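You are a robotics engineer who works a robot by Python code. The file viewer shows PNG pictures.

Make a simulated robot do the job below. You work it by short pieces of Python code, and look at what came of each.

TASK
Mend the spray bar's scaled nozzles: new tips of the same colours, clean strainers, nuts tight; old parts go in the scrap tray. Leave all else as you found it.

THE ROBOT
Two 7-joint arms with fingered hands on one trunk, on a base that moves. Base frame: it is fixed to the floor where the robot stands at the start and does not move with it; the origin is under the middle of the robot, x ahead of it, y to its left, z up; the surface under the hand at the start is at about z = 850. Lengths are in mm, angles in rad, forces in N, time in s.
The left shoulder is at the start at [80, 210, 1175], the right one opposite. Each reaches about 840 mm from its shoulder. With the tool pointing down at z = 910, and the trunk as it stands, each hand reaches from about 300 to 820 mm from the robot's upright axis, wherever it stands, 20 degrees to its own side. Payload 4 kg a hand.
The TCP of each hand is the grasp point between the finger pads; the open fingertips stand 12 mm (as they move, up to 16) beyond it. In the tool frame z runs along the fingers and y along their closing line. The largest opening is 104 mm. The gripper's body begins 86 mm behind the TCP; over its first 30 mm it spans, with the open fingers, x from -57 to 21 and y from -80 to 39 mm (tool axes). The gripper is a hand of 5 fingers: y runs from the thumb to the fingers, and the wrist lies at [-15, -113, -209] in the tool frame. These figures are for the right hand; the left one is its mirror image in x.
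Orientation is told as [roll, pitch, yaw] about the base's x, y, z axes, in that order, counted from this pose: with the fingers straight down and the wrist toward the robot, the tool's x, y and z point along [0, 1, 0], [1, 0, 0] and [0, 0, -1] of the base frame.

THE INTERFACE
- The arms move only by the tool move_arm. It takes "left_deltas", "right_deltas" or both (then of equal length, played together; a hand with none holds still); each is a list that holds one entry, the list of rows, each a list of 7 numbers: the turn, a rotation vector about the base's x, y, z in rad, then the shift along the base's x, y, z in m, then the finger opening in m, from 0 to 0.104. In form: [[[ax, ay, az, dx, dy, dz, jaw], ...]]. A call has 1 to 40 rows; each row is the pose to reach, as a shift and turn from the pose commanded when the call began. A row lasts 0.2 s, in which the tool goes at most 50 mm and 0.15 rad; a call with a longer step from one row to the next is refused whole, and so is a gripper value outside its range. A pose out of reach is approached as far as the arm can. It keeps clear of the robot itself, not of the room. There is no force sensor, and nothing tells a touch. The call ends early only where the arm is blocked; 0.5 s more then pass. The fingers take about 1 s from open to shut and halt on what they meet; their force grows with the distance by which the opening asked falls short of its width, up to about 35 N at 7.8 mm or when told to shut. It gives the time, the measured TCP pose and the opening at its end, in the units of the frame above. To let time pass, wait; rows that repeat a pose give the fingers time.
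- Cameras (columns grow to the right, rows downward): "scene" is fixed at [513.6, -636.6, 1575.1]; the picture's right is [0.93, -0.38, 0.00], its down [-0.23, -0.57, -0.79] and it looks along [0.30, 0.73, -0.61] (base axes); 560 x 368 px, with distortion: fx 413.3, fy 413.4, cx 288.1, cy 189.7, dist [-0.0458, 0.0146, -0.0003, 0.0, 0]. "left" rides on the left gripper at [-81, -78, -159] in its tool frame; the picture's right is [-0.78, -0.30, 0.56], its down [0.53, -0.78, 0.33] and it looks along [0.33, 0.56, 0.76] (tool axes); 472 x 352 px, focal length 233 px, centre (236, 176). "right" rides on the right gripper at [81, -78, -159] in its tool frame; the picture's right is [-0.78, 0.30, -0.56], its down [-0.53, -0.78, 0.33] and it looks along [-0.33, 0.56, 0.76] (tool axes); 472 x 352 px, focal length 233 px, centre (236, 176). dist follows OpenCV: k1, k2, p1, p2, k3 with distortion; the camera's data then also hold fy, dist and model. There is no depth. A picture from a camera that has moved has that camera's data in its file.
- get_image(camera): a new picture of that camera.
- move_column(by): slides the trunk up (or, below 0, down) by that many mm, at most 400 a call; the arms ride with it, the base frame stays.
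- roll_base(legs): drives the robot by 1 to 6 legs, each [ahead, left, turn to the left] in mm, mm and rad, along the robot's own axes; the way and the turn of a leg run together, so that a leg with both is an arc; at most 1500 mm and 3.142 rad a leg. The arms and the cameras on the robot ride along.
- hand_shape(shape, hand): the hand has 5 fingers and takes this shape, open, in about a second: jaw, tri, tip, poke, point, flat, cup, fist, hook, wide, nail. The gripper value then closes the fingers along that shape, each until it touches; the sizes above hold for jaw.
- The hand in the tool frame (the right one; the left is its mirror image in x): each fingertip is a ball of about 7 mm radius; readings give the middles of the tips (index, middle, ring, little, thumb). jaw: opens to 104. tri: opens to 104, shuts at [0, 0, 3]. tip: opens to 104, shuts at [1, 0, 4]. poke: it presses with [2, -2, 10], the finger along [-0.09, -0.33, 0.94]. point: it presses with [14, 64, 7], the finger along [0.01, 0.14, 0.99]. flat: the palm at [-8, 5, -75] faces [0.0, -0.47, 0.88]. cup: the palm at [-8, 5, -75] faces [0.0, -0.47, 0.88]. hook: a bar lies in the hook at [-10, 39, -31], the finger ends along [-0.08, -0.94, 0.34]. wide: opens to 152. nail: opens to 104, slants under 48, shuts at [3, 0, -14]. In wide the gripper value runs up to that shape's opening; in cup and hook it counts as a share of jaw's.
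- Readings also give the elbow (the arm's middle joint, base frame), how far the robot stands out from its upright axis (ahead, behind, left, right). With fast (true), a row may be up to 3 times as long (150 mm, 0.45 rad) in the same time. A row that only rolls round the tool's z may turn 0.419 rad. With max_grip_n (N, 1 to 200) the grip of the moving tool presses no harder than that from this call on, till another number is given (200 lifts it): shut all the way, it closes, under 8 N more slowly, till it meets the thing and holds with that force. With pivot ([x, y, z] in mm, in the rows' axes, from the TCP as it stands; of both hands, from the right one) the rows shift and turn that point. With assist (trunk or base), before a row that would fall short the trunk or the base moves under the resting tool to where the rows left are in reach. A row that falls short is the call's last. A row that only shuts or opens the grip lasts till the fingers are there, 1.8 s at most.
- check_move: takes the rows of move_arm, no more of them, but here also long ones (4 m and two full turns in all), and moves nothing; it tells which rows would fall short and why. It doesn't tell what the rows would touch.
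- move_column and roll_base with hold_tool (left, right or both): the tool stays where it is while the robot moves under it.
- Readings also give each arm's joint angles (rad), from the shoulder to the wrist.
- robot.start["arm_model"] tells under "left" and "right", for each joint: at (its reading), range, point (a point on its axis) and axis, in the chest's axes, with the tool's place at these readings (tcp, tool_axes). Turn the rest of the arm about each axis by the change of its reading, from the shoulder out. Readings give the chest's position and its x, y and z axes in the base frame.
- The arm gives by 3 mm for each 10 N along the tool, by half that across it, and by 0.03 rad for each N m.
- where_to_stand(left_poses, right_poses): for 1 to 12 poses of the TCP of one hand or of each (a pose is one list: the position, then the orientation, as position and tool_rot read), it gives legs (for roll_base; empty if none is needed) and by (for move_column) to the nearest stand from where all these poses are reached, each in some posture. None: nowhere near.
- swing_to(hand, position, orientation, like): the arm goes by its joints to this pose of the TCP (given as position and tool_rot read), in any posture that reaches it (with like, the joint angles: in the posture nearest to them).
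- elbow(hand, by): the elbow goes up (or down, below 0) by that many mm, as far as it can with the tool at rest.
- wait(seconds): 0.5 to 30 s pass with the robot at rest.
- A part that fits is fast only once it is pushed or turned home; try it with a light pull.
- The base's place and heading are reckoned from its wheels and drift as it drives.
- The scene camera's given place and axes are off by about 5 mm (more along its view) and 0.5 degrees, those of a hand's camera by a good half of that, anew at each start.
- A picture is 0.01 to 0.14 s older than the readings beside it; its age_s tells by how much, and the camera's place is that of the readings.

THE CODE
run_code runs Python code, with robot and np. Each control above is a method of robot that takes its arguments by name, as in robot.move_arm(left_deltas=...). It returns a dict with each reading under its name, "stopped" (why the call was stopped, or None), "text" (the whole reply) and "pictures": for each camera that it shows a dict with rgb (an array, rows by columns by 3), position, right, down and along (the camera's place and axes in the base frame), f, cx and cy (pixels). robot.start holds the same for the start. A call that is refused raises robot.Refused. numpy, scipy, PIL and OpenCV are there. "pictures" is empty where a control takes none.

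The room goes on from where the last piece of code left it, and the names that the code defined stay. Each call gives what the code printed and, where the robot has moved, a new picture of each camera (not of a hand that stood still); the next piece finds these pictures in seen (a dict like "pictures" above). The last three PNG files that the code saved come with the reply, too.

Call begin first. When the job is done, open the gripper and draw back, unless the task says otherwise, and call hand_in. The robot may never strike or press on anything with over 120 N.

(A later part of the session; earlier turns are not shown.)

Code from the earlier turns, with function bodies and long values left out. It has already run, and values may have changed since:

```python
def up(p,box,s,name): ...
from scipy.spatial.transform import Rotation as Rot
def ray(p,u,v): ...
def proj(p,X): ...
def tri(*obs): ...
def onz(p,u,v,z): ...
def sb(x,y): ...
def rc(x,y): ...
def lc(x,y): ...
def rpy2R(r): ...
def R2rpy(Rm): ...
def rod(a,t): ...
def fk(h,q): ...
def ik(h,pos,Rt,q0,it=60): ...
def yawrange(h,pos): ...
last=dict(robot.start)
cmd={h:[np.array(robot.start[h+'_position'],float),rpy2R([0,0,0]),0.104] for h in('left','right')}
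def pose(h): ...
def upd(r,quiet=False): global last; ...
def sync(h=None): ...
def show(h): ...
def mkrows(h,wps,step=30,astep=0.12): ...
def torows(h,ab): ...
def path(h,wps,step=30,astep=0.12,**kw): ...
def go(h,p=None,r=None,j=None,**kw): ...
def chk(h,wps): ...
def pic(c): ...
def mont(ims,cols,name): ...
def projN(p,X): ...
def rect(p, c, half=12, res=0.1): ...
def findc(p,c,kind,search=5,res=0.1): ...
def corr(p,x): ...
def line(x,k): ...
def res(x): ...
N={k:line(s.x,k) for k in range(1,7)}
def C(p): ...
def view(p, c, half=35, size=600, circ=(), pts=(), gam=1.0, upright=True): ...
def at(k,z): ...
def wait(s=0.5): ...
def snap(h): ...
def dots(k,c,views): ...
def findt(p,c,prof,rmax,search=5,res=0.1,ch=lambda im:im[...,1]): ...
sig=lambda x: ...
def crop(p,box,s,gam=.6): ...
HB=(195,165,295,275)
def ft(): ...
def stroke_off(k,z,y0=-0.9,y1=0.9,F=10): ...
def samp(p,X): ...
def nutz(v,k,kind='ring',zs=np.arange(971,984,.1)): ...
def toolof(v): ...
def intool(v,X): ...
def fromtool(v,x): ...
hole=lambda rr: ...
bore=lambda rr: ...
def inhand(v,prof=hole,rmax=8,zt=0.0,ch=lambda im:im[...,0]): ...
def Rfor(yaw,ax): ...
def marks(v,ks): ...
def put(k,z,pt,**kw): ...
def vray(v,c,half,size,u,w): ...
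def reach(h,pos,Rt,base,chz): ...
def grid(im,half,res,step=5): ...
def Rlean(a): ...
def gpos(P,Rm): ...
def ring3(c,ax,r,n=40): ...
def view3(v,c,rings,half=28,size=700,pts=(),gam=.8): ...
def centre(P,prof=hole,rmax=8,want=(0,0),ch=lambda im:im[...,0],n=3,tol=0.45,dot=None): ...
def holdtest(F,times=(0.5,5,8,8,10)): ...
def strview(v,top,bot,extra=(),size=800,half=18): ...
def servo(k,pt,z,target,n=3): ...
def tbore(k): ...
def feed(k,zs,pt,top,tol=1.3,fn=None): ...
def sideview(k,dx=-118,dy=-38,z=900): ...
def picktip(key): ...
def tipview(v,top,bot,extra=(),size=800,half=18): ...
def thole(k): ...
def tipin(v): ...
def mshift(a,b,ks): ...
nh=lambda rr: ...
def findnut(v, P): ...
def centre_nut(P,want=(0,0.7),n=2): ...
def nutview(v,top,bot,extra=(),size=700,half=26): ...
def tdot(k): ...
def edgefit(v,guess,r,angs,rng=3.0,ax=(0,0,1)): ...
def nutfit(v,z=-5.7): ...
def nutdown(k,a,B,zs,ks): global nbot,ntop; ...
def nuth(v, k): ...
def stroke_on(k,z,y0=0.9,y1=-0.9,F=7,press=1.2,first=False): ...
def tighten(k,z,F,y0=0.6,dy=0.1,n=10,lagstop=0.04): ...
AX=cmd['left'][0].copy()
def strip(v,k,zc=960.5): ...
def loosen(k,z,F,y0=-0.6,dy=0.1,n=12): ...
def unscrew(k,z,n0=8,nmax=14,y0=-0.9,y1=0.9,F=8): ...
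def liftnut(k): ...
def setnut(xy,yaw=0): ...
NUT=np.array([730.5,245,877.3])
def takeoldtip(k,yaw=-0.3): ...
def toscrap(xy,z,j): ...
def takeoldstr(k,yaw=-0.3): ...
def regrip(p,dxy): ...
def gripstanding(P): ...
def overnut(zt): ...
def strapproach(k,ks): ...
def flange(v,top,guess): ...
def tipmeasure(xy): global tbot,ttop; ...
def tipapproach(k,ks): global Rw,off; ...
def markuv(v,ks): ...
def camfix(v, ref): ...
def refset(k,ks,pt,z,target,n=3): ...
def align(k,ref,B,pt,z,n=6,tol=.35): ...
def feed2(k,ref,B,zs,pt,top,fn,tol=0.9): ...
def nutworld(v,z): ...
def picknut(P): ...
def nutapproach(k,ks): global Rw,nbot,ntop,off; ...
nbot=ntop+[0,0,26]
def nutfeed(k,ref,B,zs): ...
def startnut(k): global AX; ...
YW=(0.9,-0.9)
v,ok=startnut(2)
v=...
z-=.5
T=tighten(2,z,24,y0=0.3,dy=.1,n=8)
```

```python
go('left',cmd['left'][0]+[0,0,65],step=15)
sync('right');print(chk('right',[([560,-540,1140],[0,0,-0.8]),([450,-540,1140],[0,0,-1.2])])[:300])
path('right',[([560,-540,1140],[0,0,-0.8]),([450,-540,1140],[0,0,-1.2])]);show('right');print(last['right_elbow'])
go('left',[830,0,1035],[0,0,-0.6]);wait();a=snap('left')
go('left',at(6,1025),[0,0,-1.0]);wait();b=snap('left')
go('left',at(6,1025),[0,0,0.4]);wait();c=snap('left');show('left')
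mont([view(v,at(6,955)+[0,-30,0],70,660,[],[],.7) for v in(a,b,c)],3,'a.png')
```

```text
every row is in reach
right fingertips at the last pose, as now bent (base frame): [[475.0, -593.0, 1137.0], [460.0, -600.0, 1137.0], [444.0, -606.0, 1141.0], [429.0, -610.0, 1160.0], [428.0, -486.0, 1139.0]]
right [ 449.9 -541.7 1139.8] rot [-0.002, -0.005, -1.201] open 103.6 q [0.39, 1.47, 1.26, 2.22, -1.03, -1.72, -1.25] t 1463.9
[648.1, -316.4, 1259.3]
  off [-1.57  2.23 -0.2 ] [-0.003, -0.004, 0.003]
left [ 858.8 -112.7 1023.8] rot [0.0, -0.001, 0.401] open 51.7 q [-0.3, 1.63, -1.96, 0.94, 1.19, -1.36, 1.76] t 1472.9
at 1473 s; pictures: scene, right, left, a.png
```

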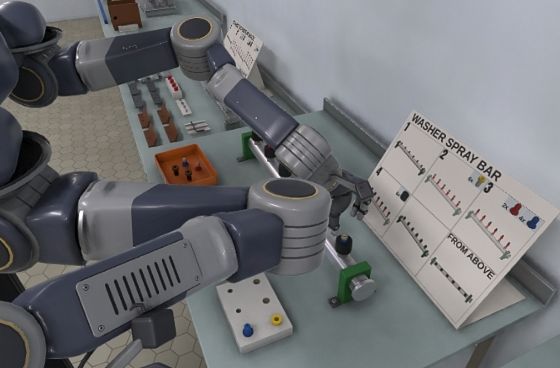

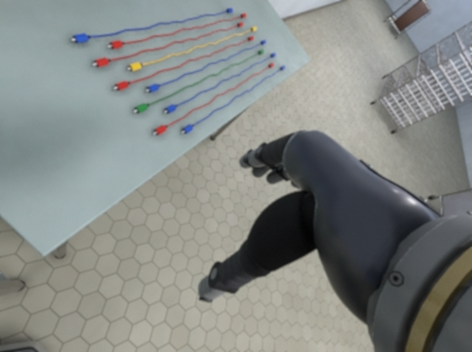

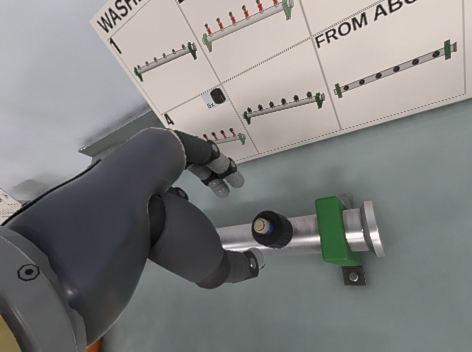

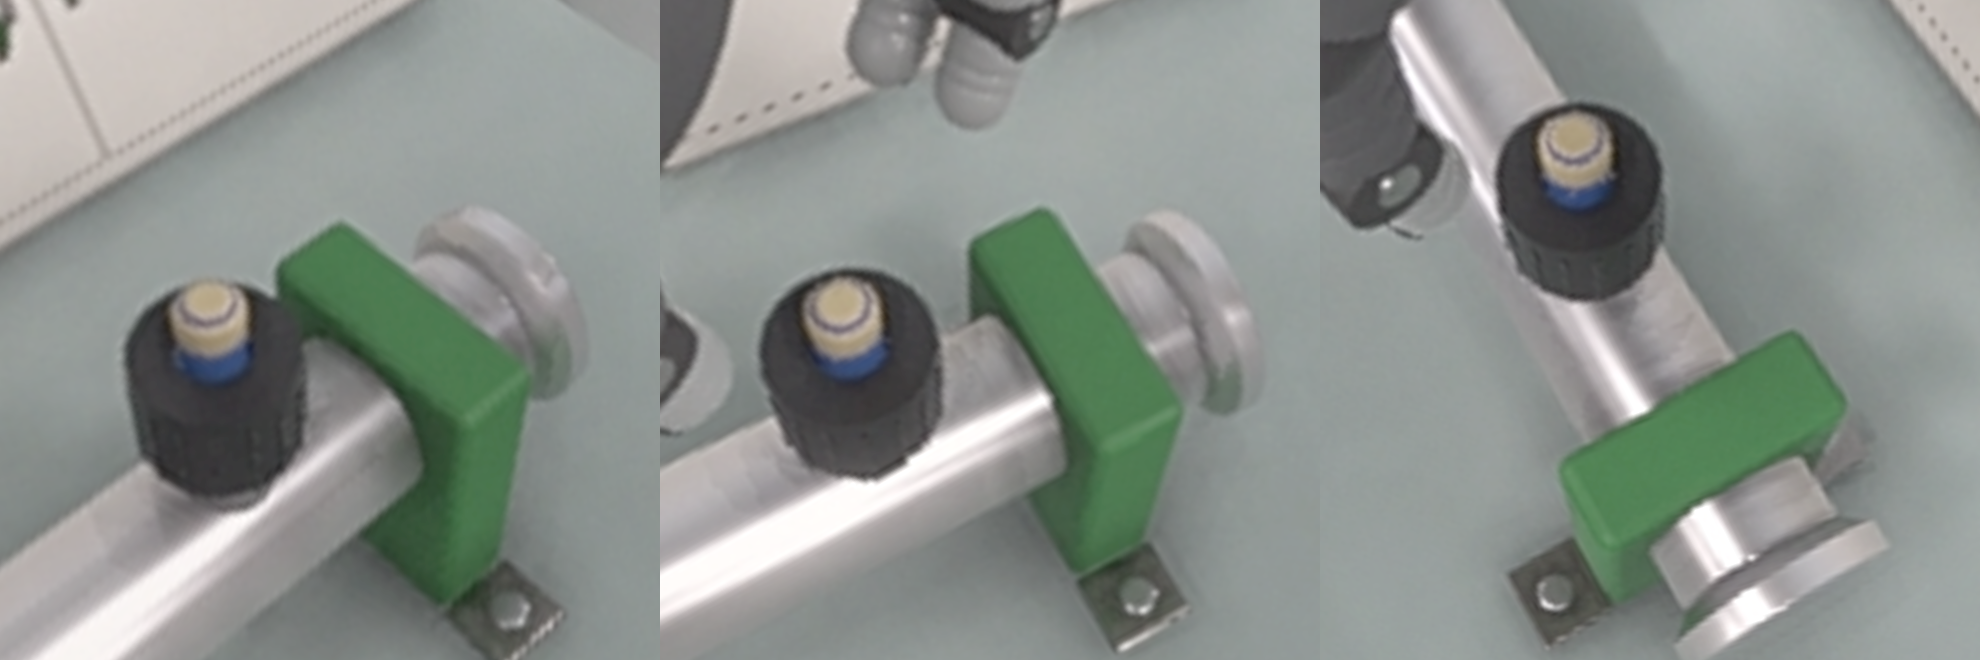

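```python
import inspect
v=snap('left')
from PIL import Image
Image.fromarray(v['rgb']).resize((944,704),Image.LANCZOS).save('a.png')
print(pose('left') if True else '')
```

```text
(array([ 858.8, -112.7, 1023.8]), array([[-0.39,  0.92,  0.  ],
       [ 0.92,  0.39,  0.  ],
       [ 0.  ,  0.  , -1.  ]]))
at 1473 s; pictures: a.png
```

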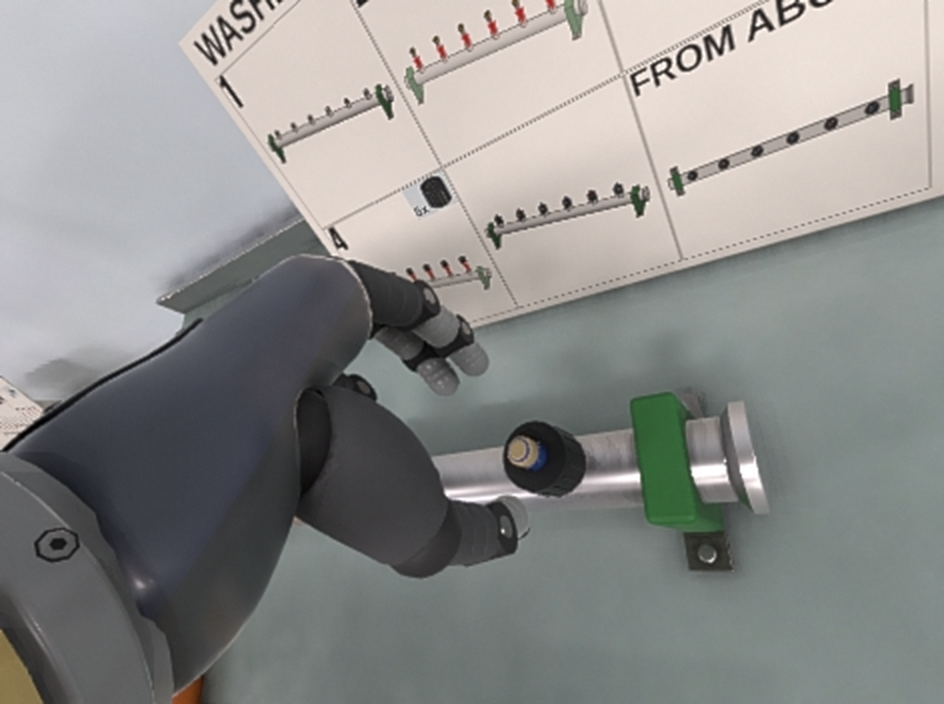

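```python
for nm in 'abc':
    x=globals()[nm]
    print(nm,type(x), x['position'] if isinstance(x,dict) else '')
mont([crop(x,(0,0,472,352),1.4,1) for x in (a,b,c,v)],2,'a.png')
```

```text
a <class 'dict'> [ 719.1  -21.4 1195.5]
b <class 'dict'> [ 746.3  -87.1 1183.2]
c <class 'dict'> [ 818.2 -217.3 1182.6]
at 1473 s; pictures: a.png
```

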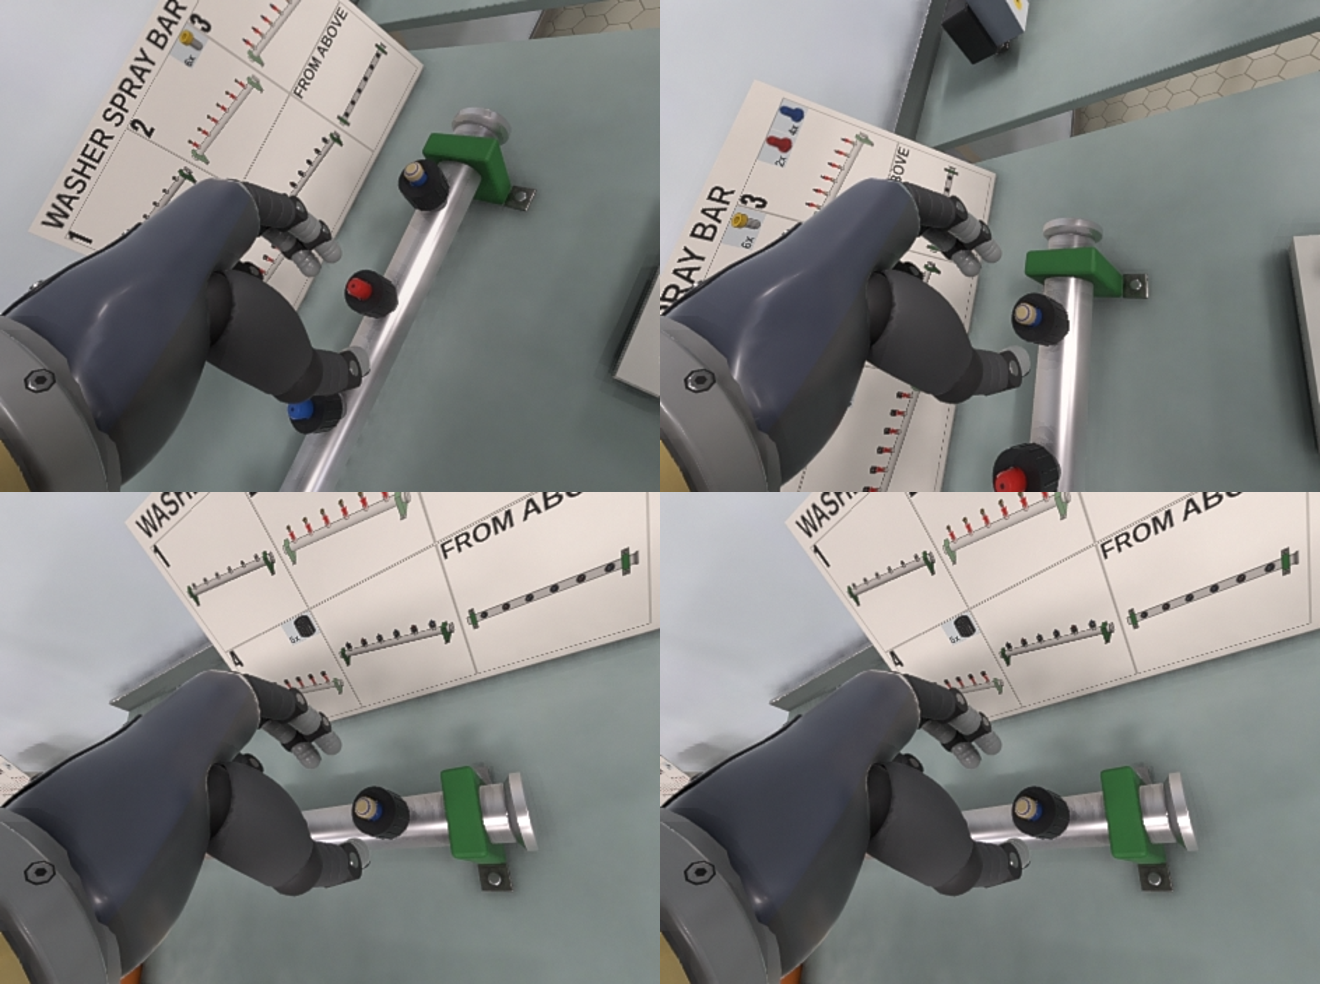

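```python
B_=[(1026,277),(1028,251),(1095,251),(1093,277)];C_=[(441,771),(471,766),(477,855),(450,858)]
for p,q in zip(B_,C_):
    print(tri((C(b),(p[0]-660)/1.4,p[1]/1.4),(C(c),q[0]/1.4,(q[1]-492)/1.4)))
print(last['left_joints'] if 'left_joints' in last else last.keys())
```

```text
(array([ 893.14, -150.84,  932.19]), array([0.08, 0.08]))
(array([ 892.31, -174.04,  936.94]), array([0.2, 0.2]))
(array([ 830.06, -171.  ,  941.03]), array([0.78, 0.78]))
(array([ 829.76, -151.56,  937.12]), array([0.86, 0.86]))
dict_keys(['stopped', 'text', 'time_s', 'left_position', 'left_tool_rot', 'left_opening', 'left_shape', 'left_fingertips', 'left_joint angles', 'left_elbow', 'right_position', 'right_tool_rot', 'right_opening', 'right_shape', 'right_fingertips', 'right_joint angles', 'right_elbow', 'trunk travel left (down, up)', 'robot x, y, heading', 'stands out', 'chest position', 'chest axes', 'pictures', 'arm_model', 'left hand out of reach, approached as far as the arm can', "left joints allow a turn about the tool's z of", "right joints allow a turn about the tool's z of", 'taken'])
at 1473 s; pictures: none, as the robot has not moved
```

```python
k=6
go('left',at(k,1025),[0,0,-0.8],j=52);wait();v0=snap('left');print(marks(v0,[5,6]))
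go('left',at(k,965.5),step=12);wait()
v1=centre(at(k,989.1),dot='ring',want=(0,.8));AX=cmd['left'][0].copy();print(AX-N[k],nutz(v1,k),marks(v1,[5]))
print(chk('left',[(at(k,966),[0,0,0.7],52),(at(k,966),[0,0,-1.1],52)])[:600])
mont([crop(v0,(0,0,472,352),1.6,.8),crop(v1,(0,0,472,352),1.6,.8)],2,'a.png')
```

```text
[(5, 0.98, [-1.5, 1.7]), (6, 0.71, [-2.0, 0.6])]
 centre [ 859.27 -112.93  989.1 ] 0.74 [0.75 0.68] tool z 965.3
 centre [ 858.77 -112.43  989.1 ] 0.71 [ 0.01 -0.46] tool z 965.7
 centre [ 858.77 -112.33  989.1 ] 0.71 [-0.11 -0.46] tool z 965.7
[  0.52  -0.19 -24.5 ] (array([ 858.8, -112.3,  989.1]), 0.71, np.float64(981.9), np.float64(973.8)) [(5, 0.55, [2.2, -8.1])]
every row is in reach
left fingertips at the last pose, as now bent (base frame): [[866.0, -145.0, 962.0], [881.0, -137.0, 962.0], [878.0, -94.0, 1021.0], [887.0, -87.0, 1028.0], [843.0, -81.0, 963.0]]
at 1482 s; pictures: scene, left, a.png
```

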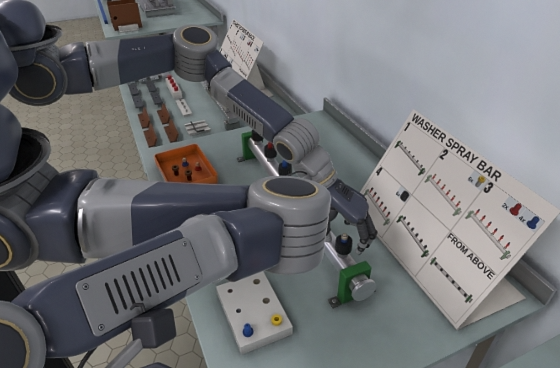

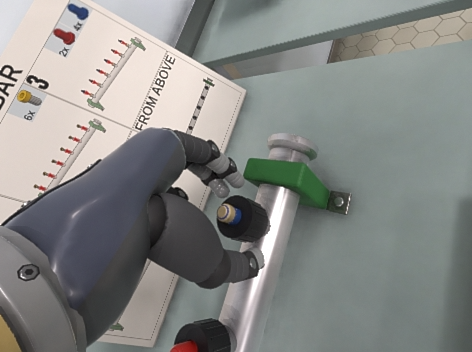

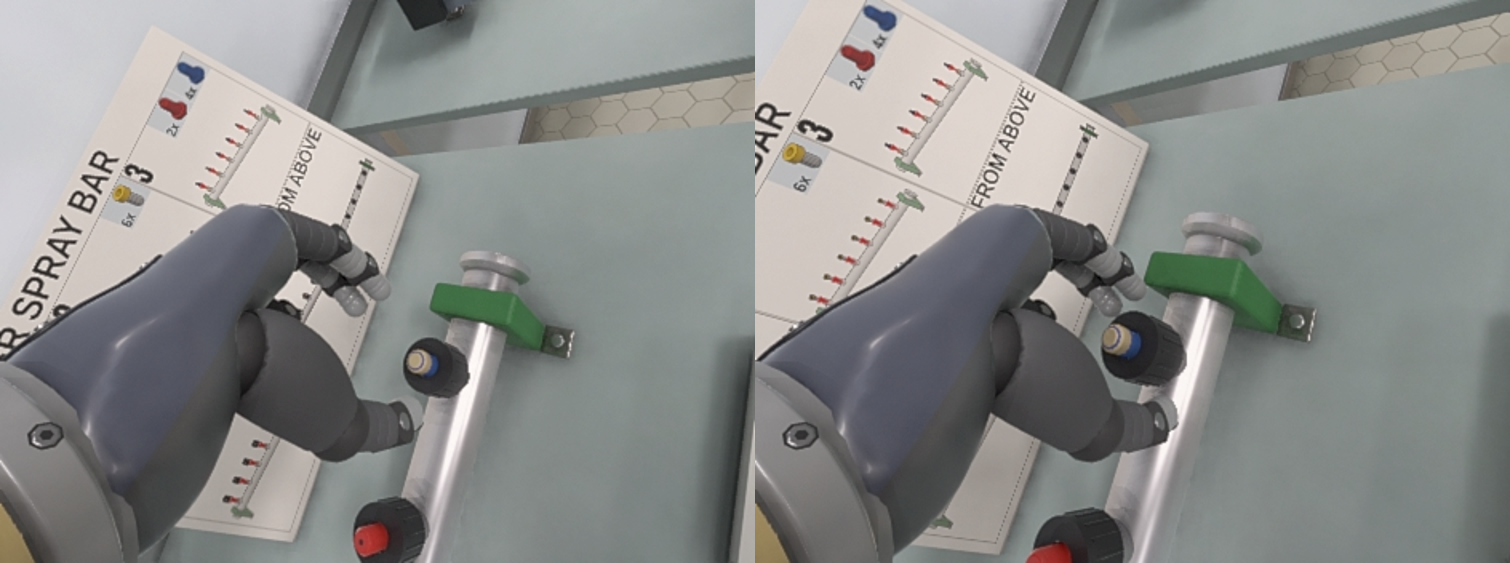

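```python
T=loosen(k,965.5,24,y0=-0.8,dy=.1,n=12)
print(nutz(T[-1],k))
S=np.vstack([strip(x,k) for x in T])
Image.fromarray(S).save('a.png')
mont([crop(x,HB,3.5) for x in (T[0],T[len(T)//2],T[-2],T[-1])],4,'b.png')
```

```text
0 -0.007
1 lag -0.0 [-1.2  0.4  0.3] [[-8.4, 19.5, 3.0], [7.9, 21.0, 4.9], [1.7, -21.7, 2.5]]
2 lag 0.008 [-1.3  0.3  0.2] [[-8.6, 17.5, 4.4], [7.9, 21.0, 4.9], [4.1, -22.3, 3.4]]
3 lag 0.002 [ 0.6  2.1 -0.9] [[-9.9, 18.9, 3.7], [8.8, 19.5, 3.1], [1.1, -21.9, 2.7]]
  off [ 0.07  2.43 -0.72] [-0.002, 0.002, 0.0]
4 lag -0.001 [ 0.1  2.8 -0.7] [[-8.9, 19.8, 4.1], [8.8, 19.5, 3.1], [-2.1, -22.2, 3.2]]
  off [ 0.17  2.73 -0.05] [-0.0, -0.007, 0.004]
5 lag -0.005 [ 0.2  2.6 -0.1] [[-8.9, 19.8, 4.1], [8.6, 17.3, 2.4], [-3.3, -21.3, 3.1]]
  off [-0.23  2.53 -0.18] [0.005, -0.004, -0.001]
6 lag 0.001 [-0.2  2.5 -0.2] [[-8.9, 19.8, 4.1], [10.4, 17.8, 2.9], [-0.5, -20.9, 2.5]]
7 lag -0.007 [-0.3  2.3 -0.2] [[-9.2, 18.5, 4.1], [8.9, 18.7, 4.8], [0.0, -20.7, 2.4]]
8 lag -0.005 [-1.2  1.3 -0.7] [[-10.8, 18.6, 3.8], [8.9, 18.7, 4.8], [2.3, -21.5, 2.8]]
9 lag -0.002 [-1.3  1.7 -0.8] [[-10.8, 18.6, 3.8], [8.9, 18.7, 4.8], [0.3, -21.5, 3.5]]
10 lag -0.008 [-0.7  1.9 -1.4] [[-10.3, 20.3, 3.5], [8.9, 18.7, 4.8], [0.3, -21.5, 3.5]]
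11 lag -0.007 [-0.7  1.8 -1.4] [[-9.3, 20.4, 4.0], [8.9, 18.7, 4.8], [-0.9, -21.6, 3.6]]
  off [-0.93  1.93 -1.36] [0.008, -0.003, 0.005]
12 lag -0.005 [-0.8  1.8 -1.4] [[-7.4, 20.0, 4.3], [8.9, 18.7, 4.8], [-0.9, -21.6, 3.6]]
(array([ 859. , -110.5,  989.1]), 0.71, np.float64(981.9), np.float64(973.8))
at 1502 s; pictures: scene, left, a.png, b.png
```

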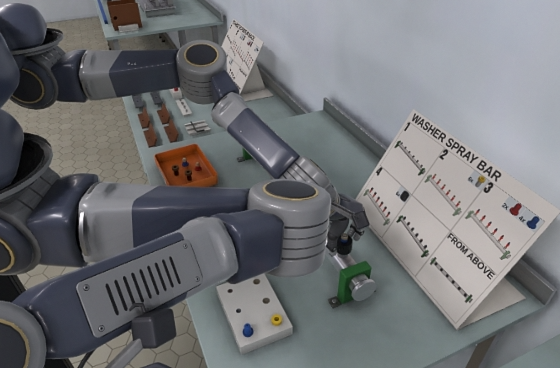

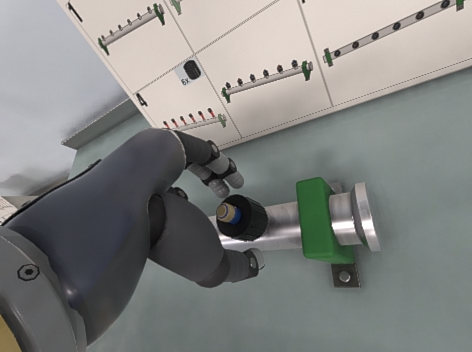

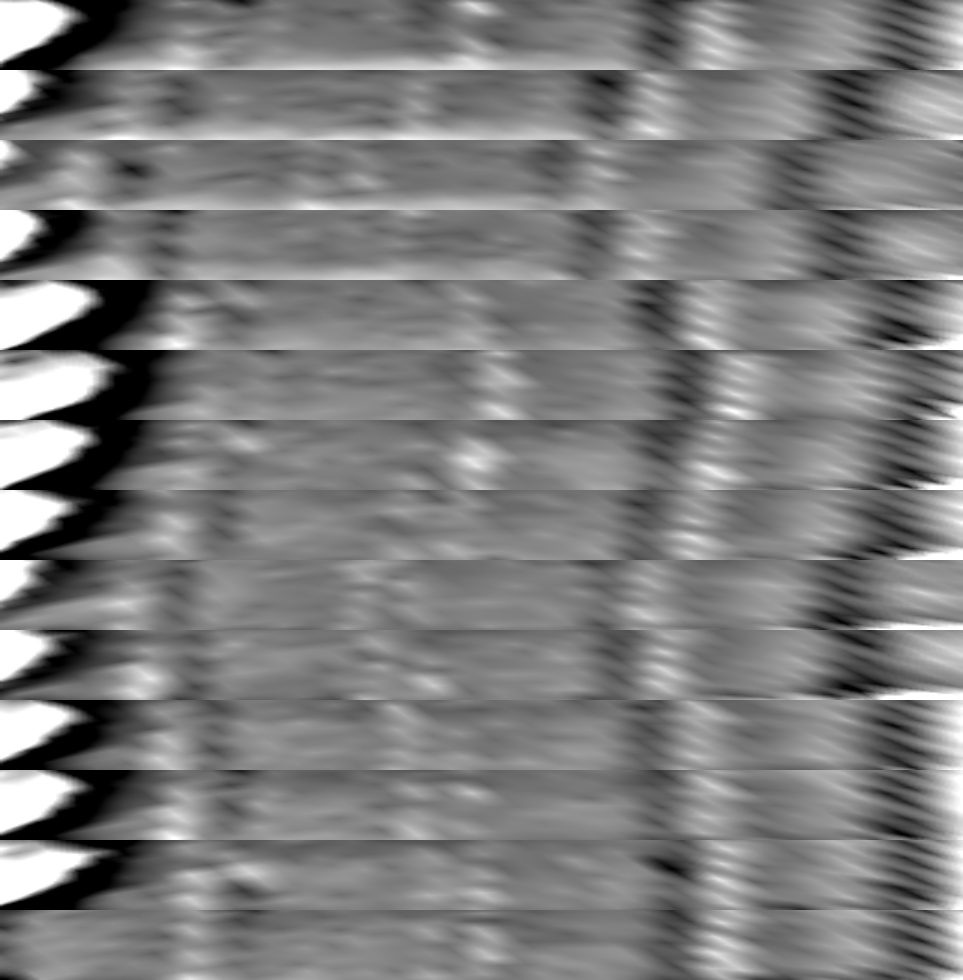

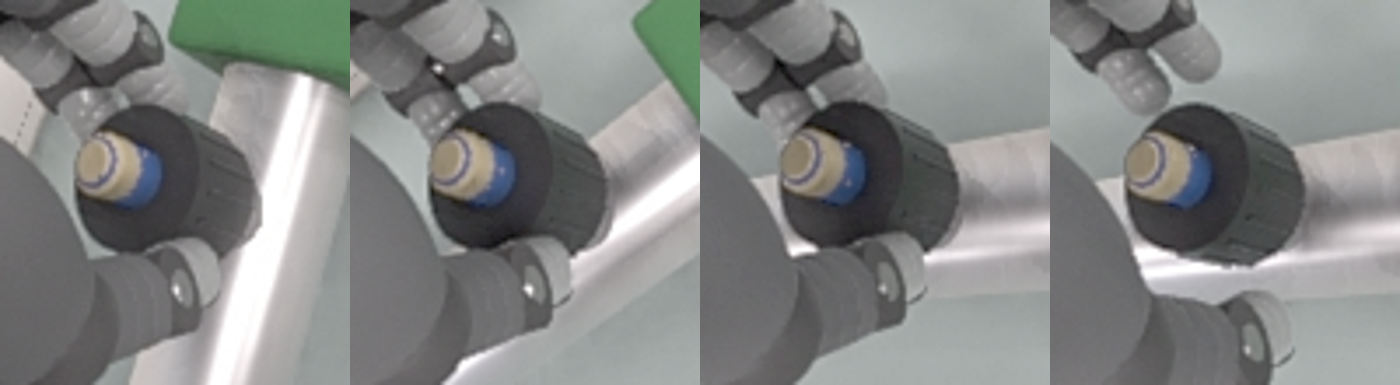

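```python
z,free=unscrew(k,966,n0=9,nmax=15,y0=-1.05,y1=.65)
print(z,free);show('left')
v=snap('left');mont([crop(v,HB,4)],1,'a.png')
```

```text
off [-1.03  2.13 -1.38] [0.001, 0.003, 0.005]
  off [-0.73  2.43 -0.4 ] [0.002, -0.008, 0.007]
  off [-1.33  0.23 -3.74] [-0.0, -0.003, 0.006]
9 lift 1.1 978.8
10 lift 3.6 982.0
971.9839999999998 True
left [ 859.6 -111.5  975.6] rot [0.006, -0.005, 0.65] open 27.8 q [-0.47, 1.5, -2.08, 0.66, 1.29, -1.37, 1.91] t 1629.9
at 1630 s; pictures: scene, left, a.png
```

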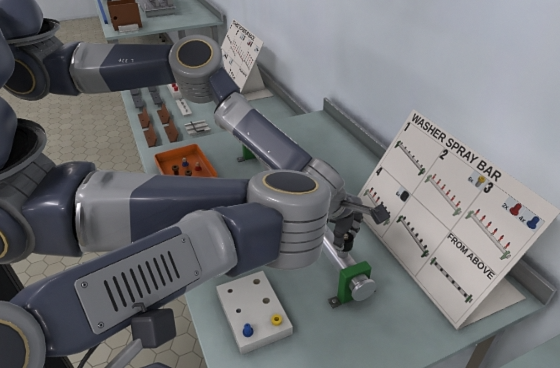

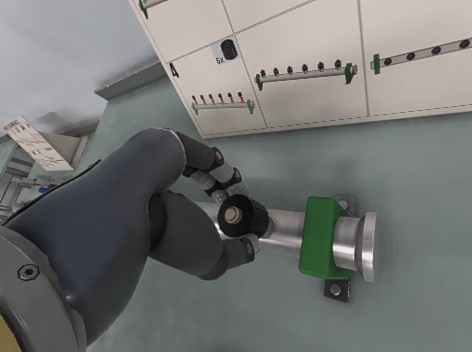

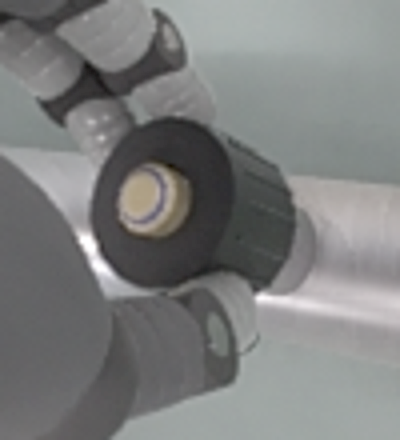

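```python
print(NUT)
v=liftnut(k);show('left');print(ft())
mont([crop(v,(180,150,330,290),5)],1,'a.png')
```

```text
[730.5 245.  877.3]
left [ 858.4 -110.6 1039.4] rot [0.006, -0.005, 0.65] open 27.1 q [-0.43, 1.66, -2.07, 0.76, 1.36, -1.46, 1.88] t 1634.3
[[-8.6, 20.0, 3.5], [9.2, 20.9, 4.2], [0.2, -22.9, 2.7]]
at 1634 s; pictures: scene, left, a.png
```

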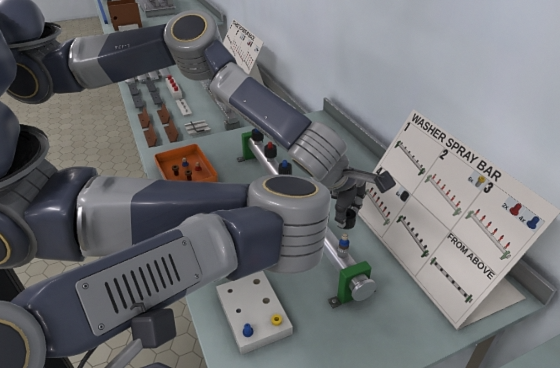

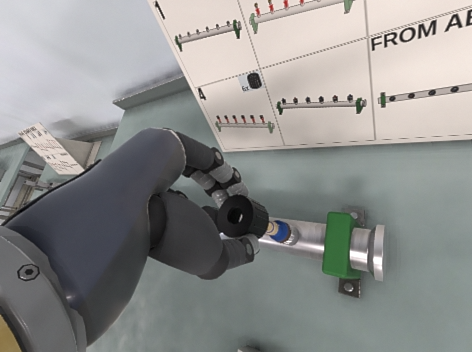

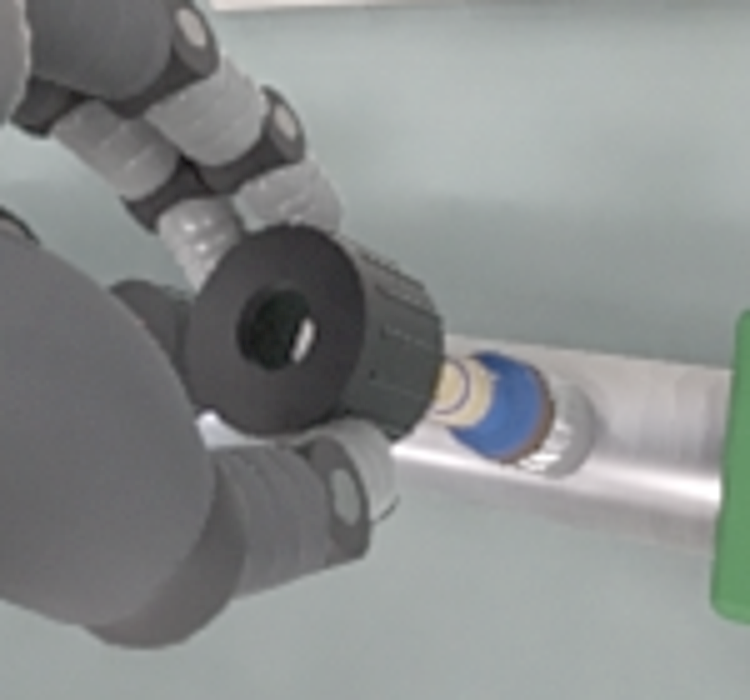

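```python
v=snap('left');print(nutfit(v,-8))
s,w=setnut((735,45));NUT=np.array([735.5,45,877.3]);print(nutworld(w,877.3))
go('left',[735,45,1030],step=30)
T=takeoldtip(k)
mont([crop(x,HB,3.5) for x in (s,w)+tuple(T)],5,'a.png')
```

```text
(array([-1.5,  0.3, -8. ]), 2.23)
left [734.   47.1 868.5] rot [0.002, -0.004, 0.002] open 26.9 q [0.29, 1.37, -2.28, 1.7, 0.46, -1.09, 2.03] t 1641.0
  off [-0.5  2.7 -1. ] [0.002, -0.003, 0.002]
(array([731.81,  44.48, 877.28]), array([-3.  , -1.6 , 20.29]), 3.22)
  off [-1.3  0.2 -2.8] [0.002, -0.003, 0.002]
  off [-1.1  0.1 -2.9] [0.002, -0.003, 0.002]
 centre [ 859.37 -113.13  989.1 ] 0.9 [-0.4  -1.03] tool z 982.8
 centre [ 859.57 -114.13  989.1 ] 0.87 [0.04 0.14] tool z 982.4
13.1 [[-8.0, 12.8, 3.2], [9.1, 12.0, 3.4], [0.0, -10.7, 2.7]]
at 1661 s; pictures: scene, left, a.png
```

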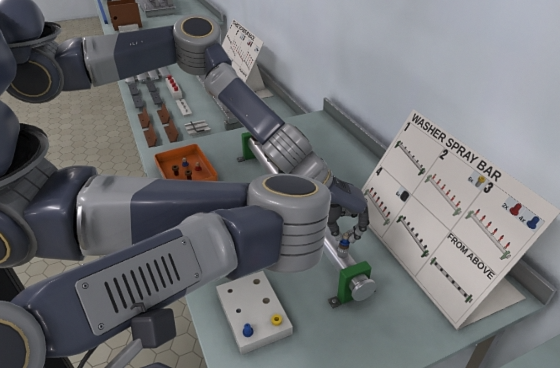

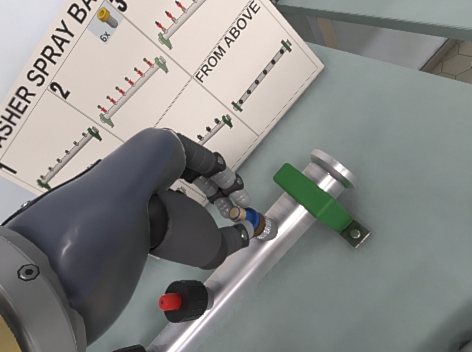

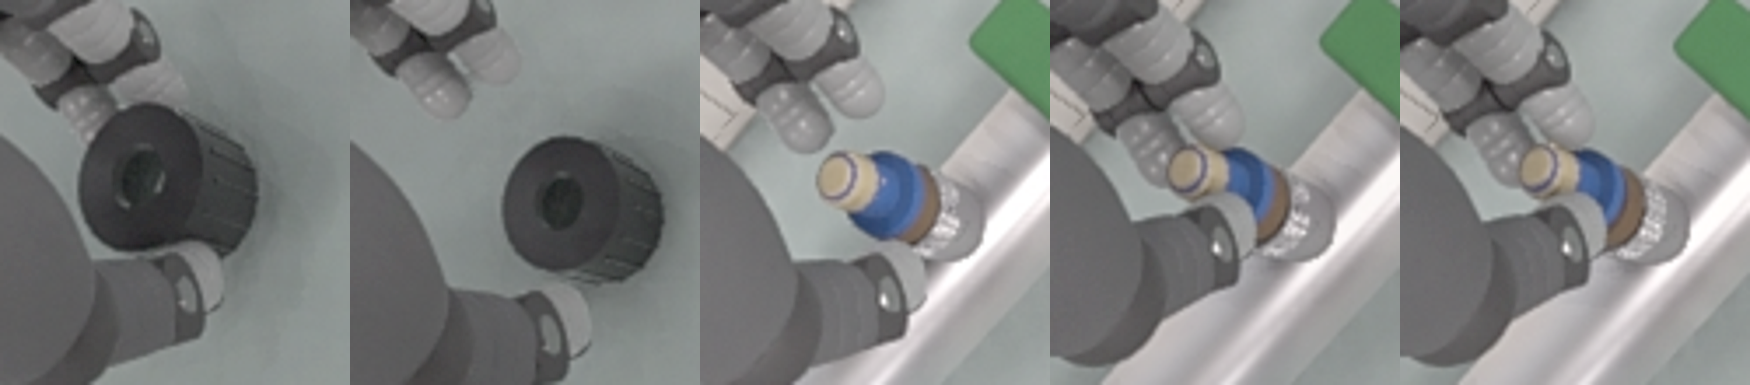

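```python
NUT=np.array([732.5,45,877.3])
a,b=toscrap((585,480),879,26)
mont([crop(a,(150,120,350,300),4),crop(b,(150,120,350,300),4)],2,'a.png')
```

```text
off [-0.3  2.5 -0.7] [0.004, -0.003, 0.007]
  off [-1.7  2.5 -0.6] [0.005, -0.002, 0.009]
open before release 12.6
  off [-1.5  2.2 -0.3] [0.004, -0.003, 0.007]
  off [-2.1  0.6 -1.4] [0.003, -0.002, 0.007]
at 1675 s; pictures: scene, left, a.png
```

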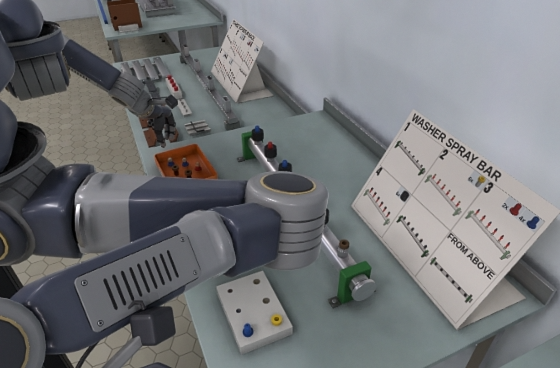

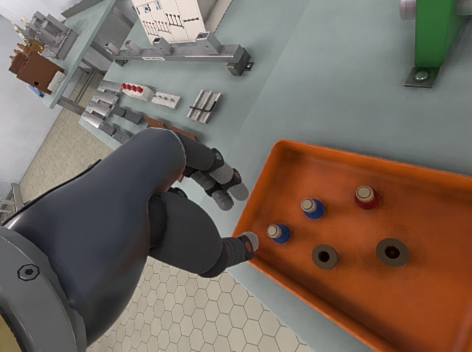

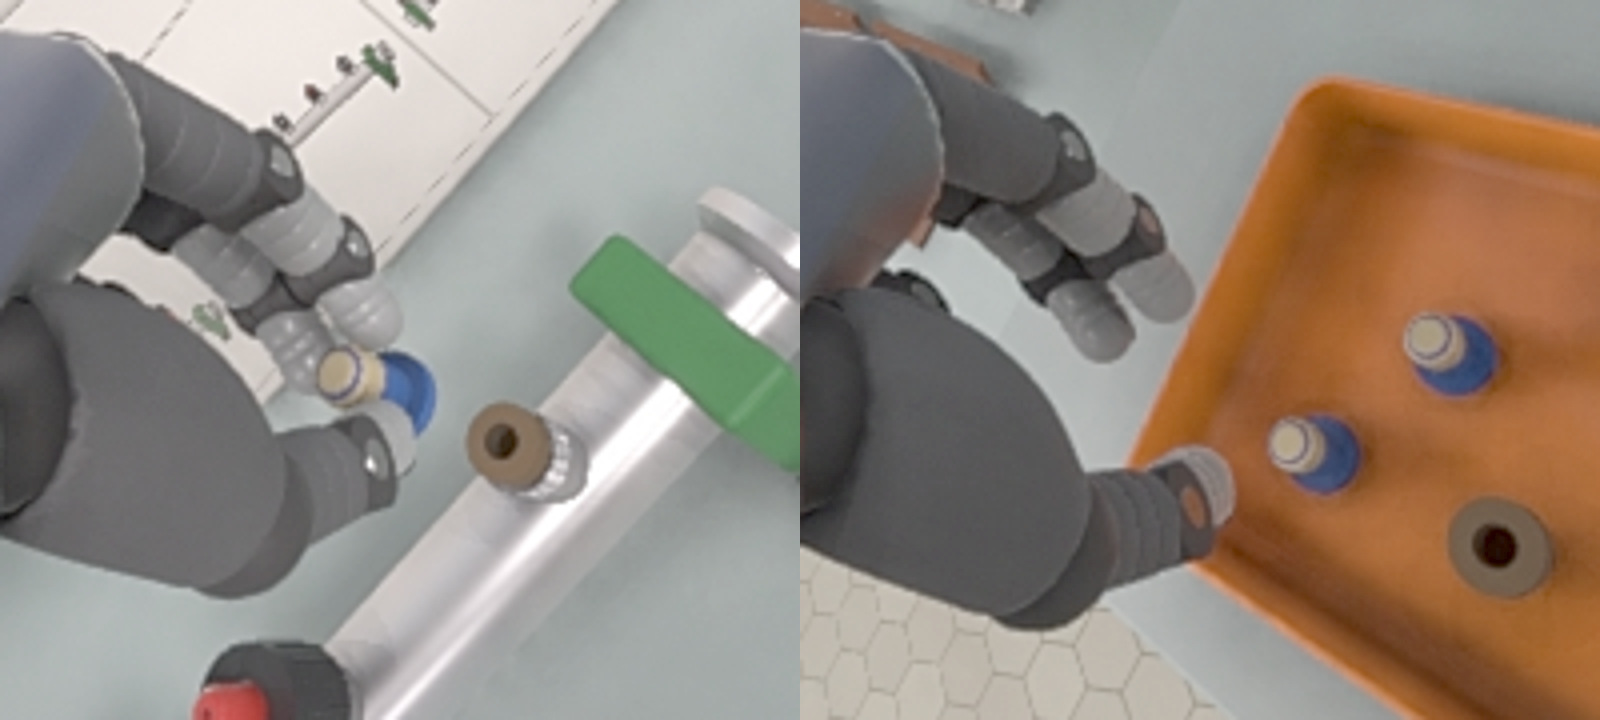

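```python
p=cmd['left'][0]
path('left',[([p[0],p[1],1030],None),([760,200,1030],[0,0,0]),(at(k,1025),[0,0,-0.3],34)],step=35)
go('left',at(k,966.3),step=10);wait()
a=centre(at(k,967.3),want=(0,1.0),n=3,tol=.6);show('left')
tz=np.mean([toolof(a)[0][2],pose('left')[0][2]]);print(tz)
go('left',cmd['left'][0]+[0,0,np.clip(965.0-tz,-2,2)]);wait();p=cmd['left'][0].copy()
for j in(29,25.5,22,18.5): go('left',j=j)
go('left',j=0,max_grip_n=3);wait();b=snap('left')
go('left',p+[0,0,6],step=2);wait(4);c=snap('left');print(last['left_opening'],ft());show('left')
mont([crop(x,HB,4) for x in (a,b,c)],3,'a.png')
```

```text
off [-275.67  593.03   -5.  ] [0.003, -0.005, 1.307]
  off [-276.47  593.83   -4.2 ] [0.002, -0.005, 1.307]
 centre [ 864.27 -107.03  967.3 ] -1.0 [ 280.06 -587.15] tool z 962.9
left [585.1 480.8 962.2] rot [0.0, -0.005, 1.007] open 32.4 q [1.8, 1.65, -2.24, 2.06, 0.48, -0.96, 1.82] t 1678.7
962.5674749341551
  off [-275.17  593.03   -3.9 ] [0.002, -0.005, 1.307]
  off [-275.17  593.13   -4.  ] [0.002, -0.005, 1.307]
  off [-275.17  593.13   -3.9 ] [0.002, -0.005, 1.307]
  off [-275.17  593.13   -3.9 ] [0.002, -0.005, 1.307]
  off [-275.17  593.13   -3.9 ] [0.002, -0.005, 1.307]
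  off [-275.17  593.13   -3.9 ] [0.002, -0.005, 1.307]
  off [-274.77  594.13   -2.5 ] [0.002, -0.005, 1.309]
0.0 [[-8.7, 4.3, 3.8], [7.8, 3.9, 4.3], [-0.2, -5.6, 3.3]]
left [584.5 482.1 971.7] rot [0.0, -0.005, 1.007] open 0.0 q [1.8, 1.68, -2.22, 2.08, 0.52, -0.96, 1.81] t 1689.5
at 1690 s; pictures: scene, left, a.png
```

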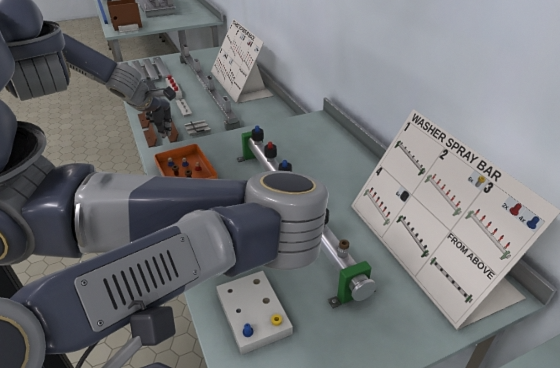

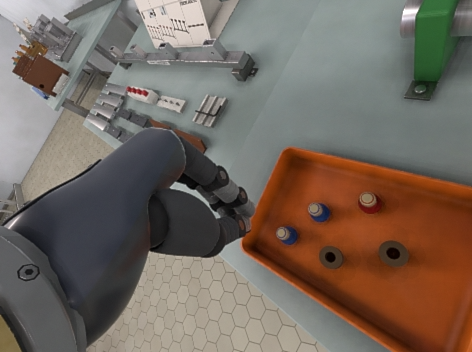

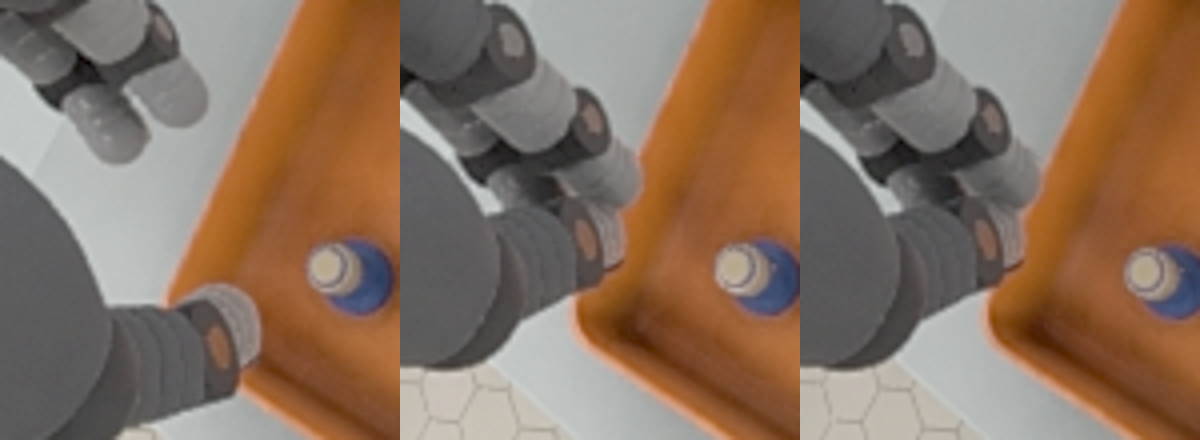

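```python
print(last.get('left hand out of reach, approached as far as the arm can'), last['text'][:1500])
class Short(Exception): pass
def path(h,wps,step=30,astep=0.12,**kw):
    ab=mkrows(h,wps,step,astep)
    while ab:
        ch,ab=ab[:40],ab[40:]
        r=upd(robot.move_arm(**{h+'_deltas':[torows(h,ch)]},**kw))
        cmd[h]=list(ch[-1])
        p,Rm=pose(h)
        e=p-cmd[h][0];ea=Rot.from_matrix(Rm@cmd[h][1].T).as_rotvec()
        if r.get('stopped') or np.linalg.norm(e)>12 or np.linalg.norm(ea)>.09:
            print(r['text'][:900]);sync(h);raise Short(str((e,ea)))
    if np.linalg.norm(e)>3.2 or np.linalg.norm(ea)>.02: print('  off',e,np.round(ea,3).tolist())
    return r
sync('left');print(cmd['left'])
p=cmd['left'][0]
print(chk('left',[([p[0],p[1],1030],None,34),([760,200,1030],[0,0,0]),(at(k,1025),[0,0,-0.3],34)])[:900])
```

```text
row 3 (row 3: the arm would meet the robot's body; short by 8.0 mm and 0.0 rad) time_s: 1689.5
left_position: [584.5, 482.1, 971.7]
left_tool_rot: [0.0, -0.005, 1.007]
left_opening: 0.0
left_shape: tri
left_fingertips: [[-8.7, 4.3, 3.8], [7.8, 3.9, 4.3], [25.0, -6.0, -61.5], [35.4, -7.3, -66.2], [-0.2, -5.6, 3.3]]
left_joint angles: [1.803, 1.676, -2.22, 2.08, 0.515, -0.955, 1.808]
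left_elbow: [279.5, 486.9, 1346.8]
right_position: [448.7, -541.4, 1140.4]
right_tool_rot: [-0.004, -0.001, -1.199]
right_opening: 103.6
right_shape: jaw
right_fingertips: [[6.1, 57.8, 2.9], [-11.7, 59.3, 4.2], [-28.2, 59.3, 0.1], [-43.4, 57.5, -18.9], [-0.6, -59.8, 1.9]]
right_joint angles: [0.38, 1.454, 1.295, 2.225, -1.004, -1.698, -1.26]
right_elbow: [650.4, -309.3, 1265.3]
trunk travel left (down, up): [-683.0, 157.0]
robot x, y, heading: [284.2, -6.8, 0.005]
stands out: [436.0, 270.0, 554.0, 613.0]
chest position: [287.4, -5.7, 1305.0]
chest axes: [[1.0, 0.0031, -0.0014], [-0.0031, 1.0, -0.0004], [0.0014, 0.0004, 1.0]]
[array([584.5, 482.1, 971.7]), array([[-0.85,  0.53,  0.  ],
       [ 0.53,  0.85,  0.  ],
       [ 0.  ,  0.  , -1.  ]]), 0.0]
left hand would fall short: row 1 (row 1: the arm would meet the robot's body; short by 9.0 mm and 0.0 rad; another posture of the arm reaches the last pose; with assist the robot looks for a place from which the rows are in reach)
left fingertips at the last pose, as now bent (base frame): [[861.0, -122.0, 1020.0], [865.0, -107.0, 1020.0], [861.0, -87.0, 1085.0], [863.0, -77.0, 1090.0], [855.0, -112.0, 1021.0]]
at 1690 s; pictures: scene
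```

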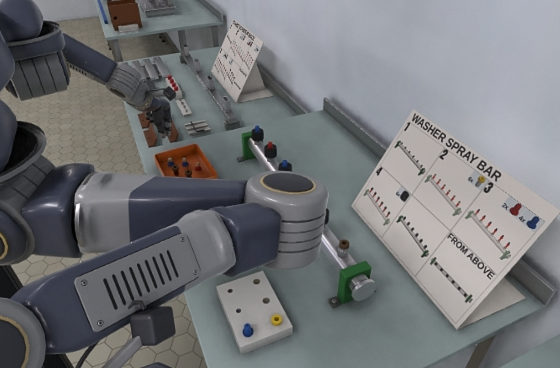

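```python
wp=[([650,450,1005],[0,0,.8],34),([760,200,1030],[0,0,0]),(at(k,1025),[0,0,-0.3],34)]
t=chk('left',wp);print(t[:300])
assert t.startswith('every row')
path('left',wp,step=35)
go('left',at(k,966.3),step=10);wait()
a=centre(at(k,967.3),want=(0,1.0),n=3,tol=.6);show('left')
tz=np.mean([toolof(a)[0][2],pose('left')[0][2]]);print(tz)
go('left',cmd['left'][0]+[0,0,np.clip(965.0-tz,-2,2)]);wait();p=cmd['left'][0].copy()
for j in(29,25.5,22,18.5): go('left',j=j)
go('left',j=0,max_grip_n=3);wait();b=snap('left')
go('left',p+[0,0,6],step=2);wait(4);c=snap('left');print(last['left_opening'],ft());show('left')
mont([crop(x,HB,4) for x in (a,b,c)],3,'a.png')
```

```text
every row is in reach
left fingertips at the last pose, as now bent (base frame): [[861.0, -122.0, 1020.0], [865.0, -107.0, 1020.0], [861.0, -87.0, 1085.0], [863.0, -77.0, 1090.0], [855.0, -112.0, 1021.0]]
 centre [ 858.57 -113.63  967.3 ] 0.91 [-0.6  -0.16] tool z 963.5
 centre [ 860.07 -114.23  967.3 ] 0.91 [0.53 0.44] tool z 965.8
 centre [ 859.17 -112.83  967.3 ] 0.92 [-0.19  0.22] tool z 966.0
left [ 858.1 -113.5  965.1] rot [0.0, 0.005, -0.304] open 34.7 q [-0.05, 1.44, -1.87, 1.11, 0.95, -0.9, 1.19] t 1699.0
965.5401040096735
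16.0 [[-9.1, 14.6, 4.4], [9.0, 15.0, 4.1], [-1.2, -14.9, 3.2]]
left [ 859.7 -113.3  970.5] rot [0.0, 0.005, -0.304] open 16.0 q [-0.05, 1.44, -1.86, 1.11, 0.96, -0.91, 1.18] t 1710.3
at 1710 s; pictures: scene, left, a.png
```

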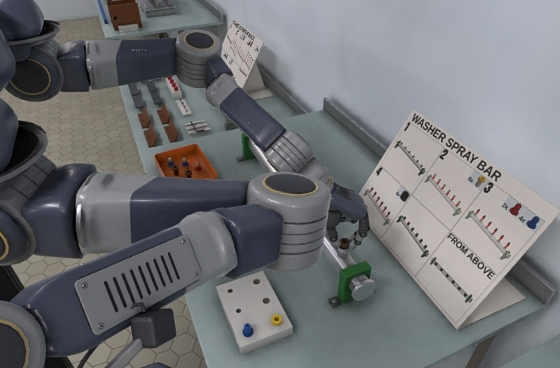

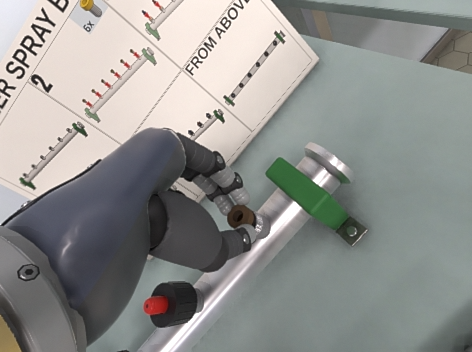

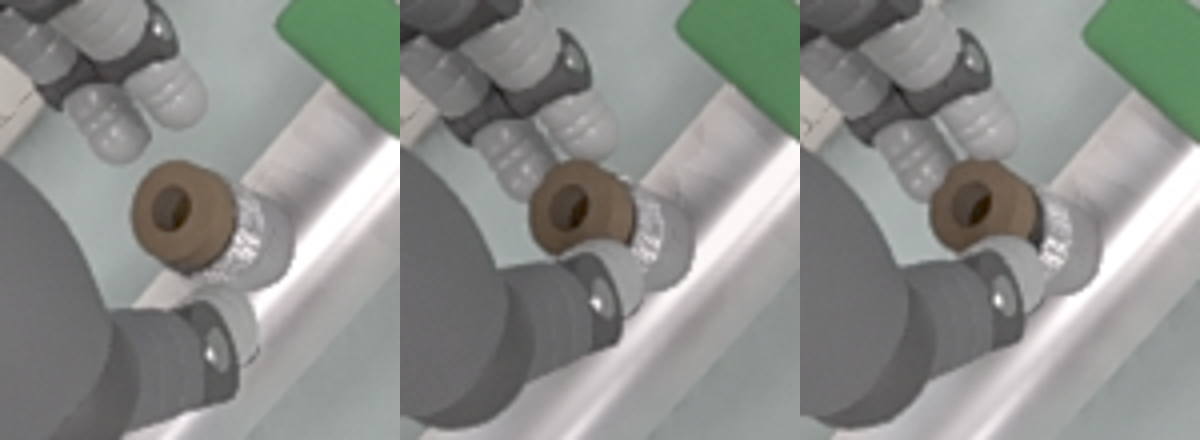

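```python
a,b=toscrap((653,381),885,30)
mont([crop(a,(150,120,350,300),4),crop(b,(170,120,420,345),3.2)],2,'a.png')
```

```text
open before release 16.6
at 1724 s; pictures: scene, left, a.png
```

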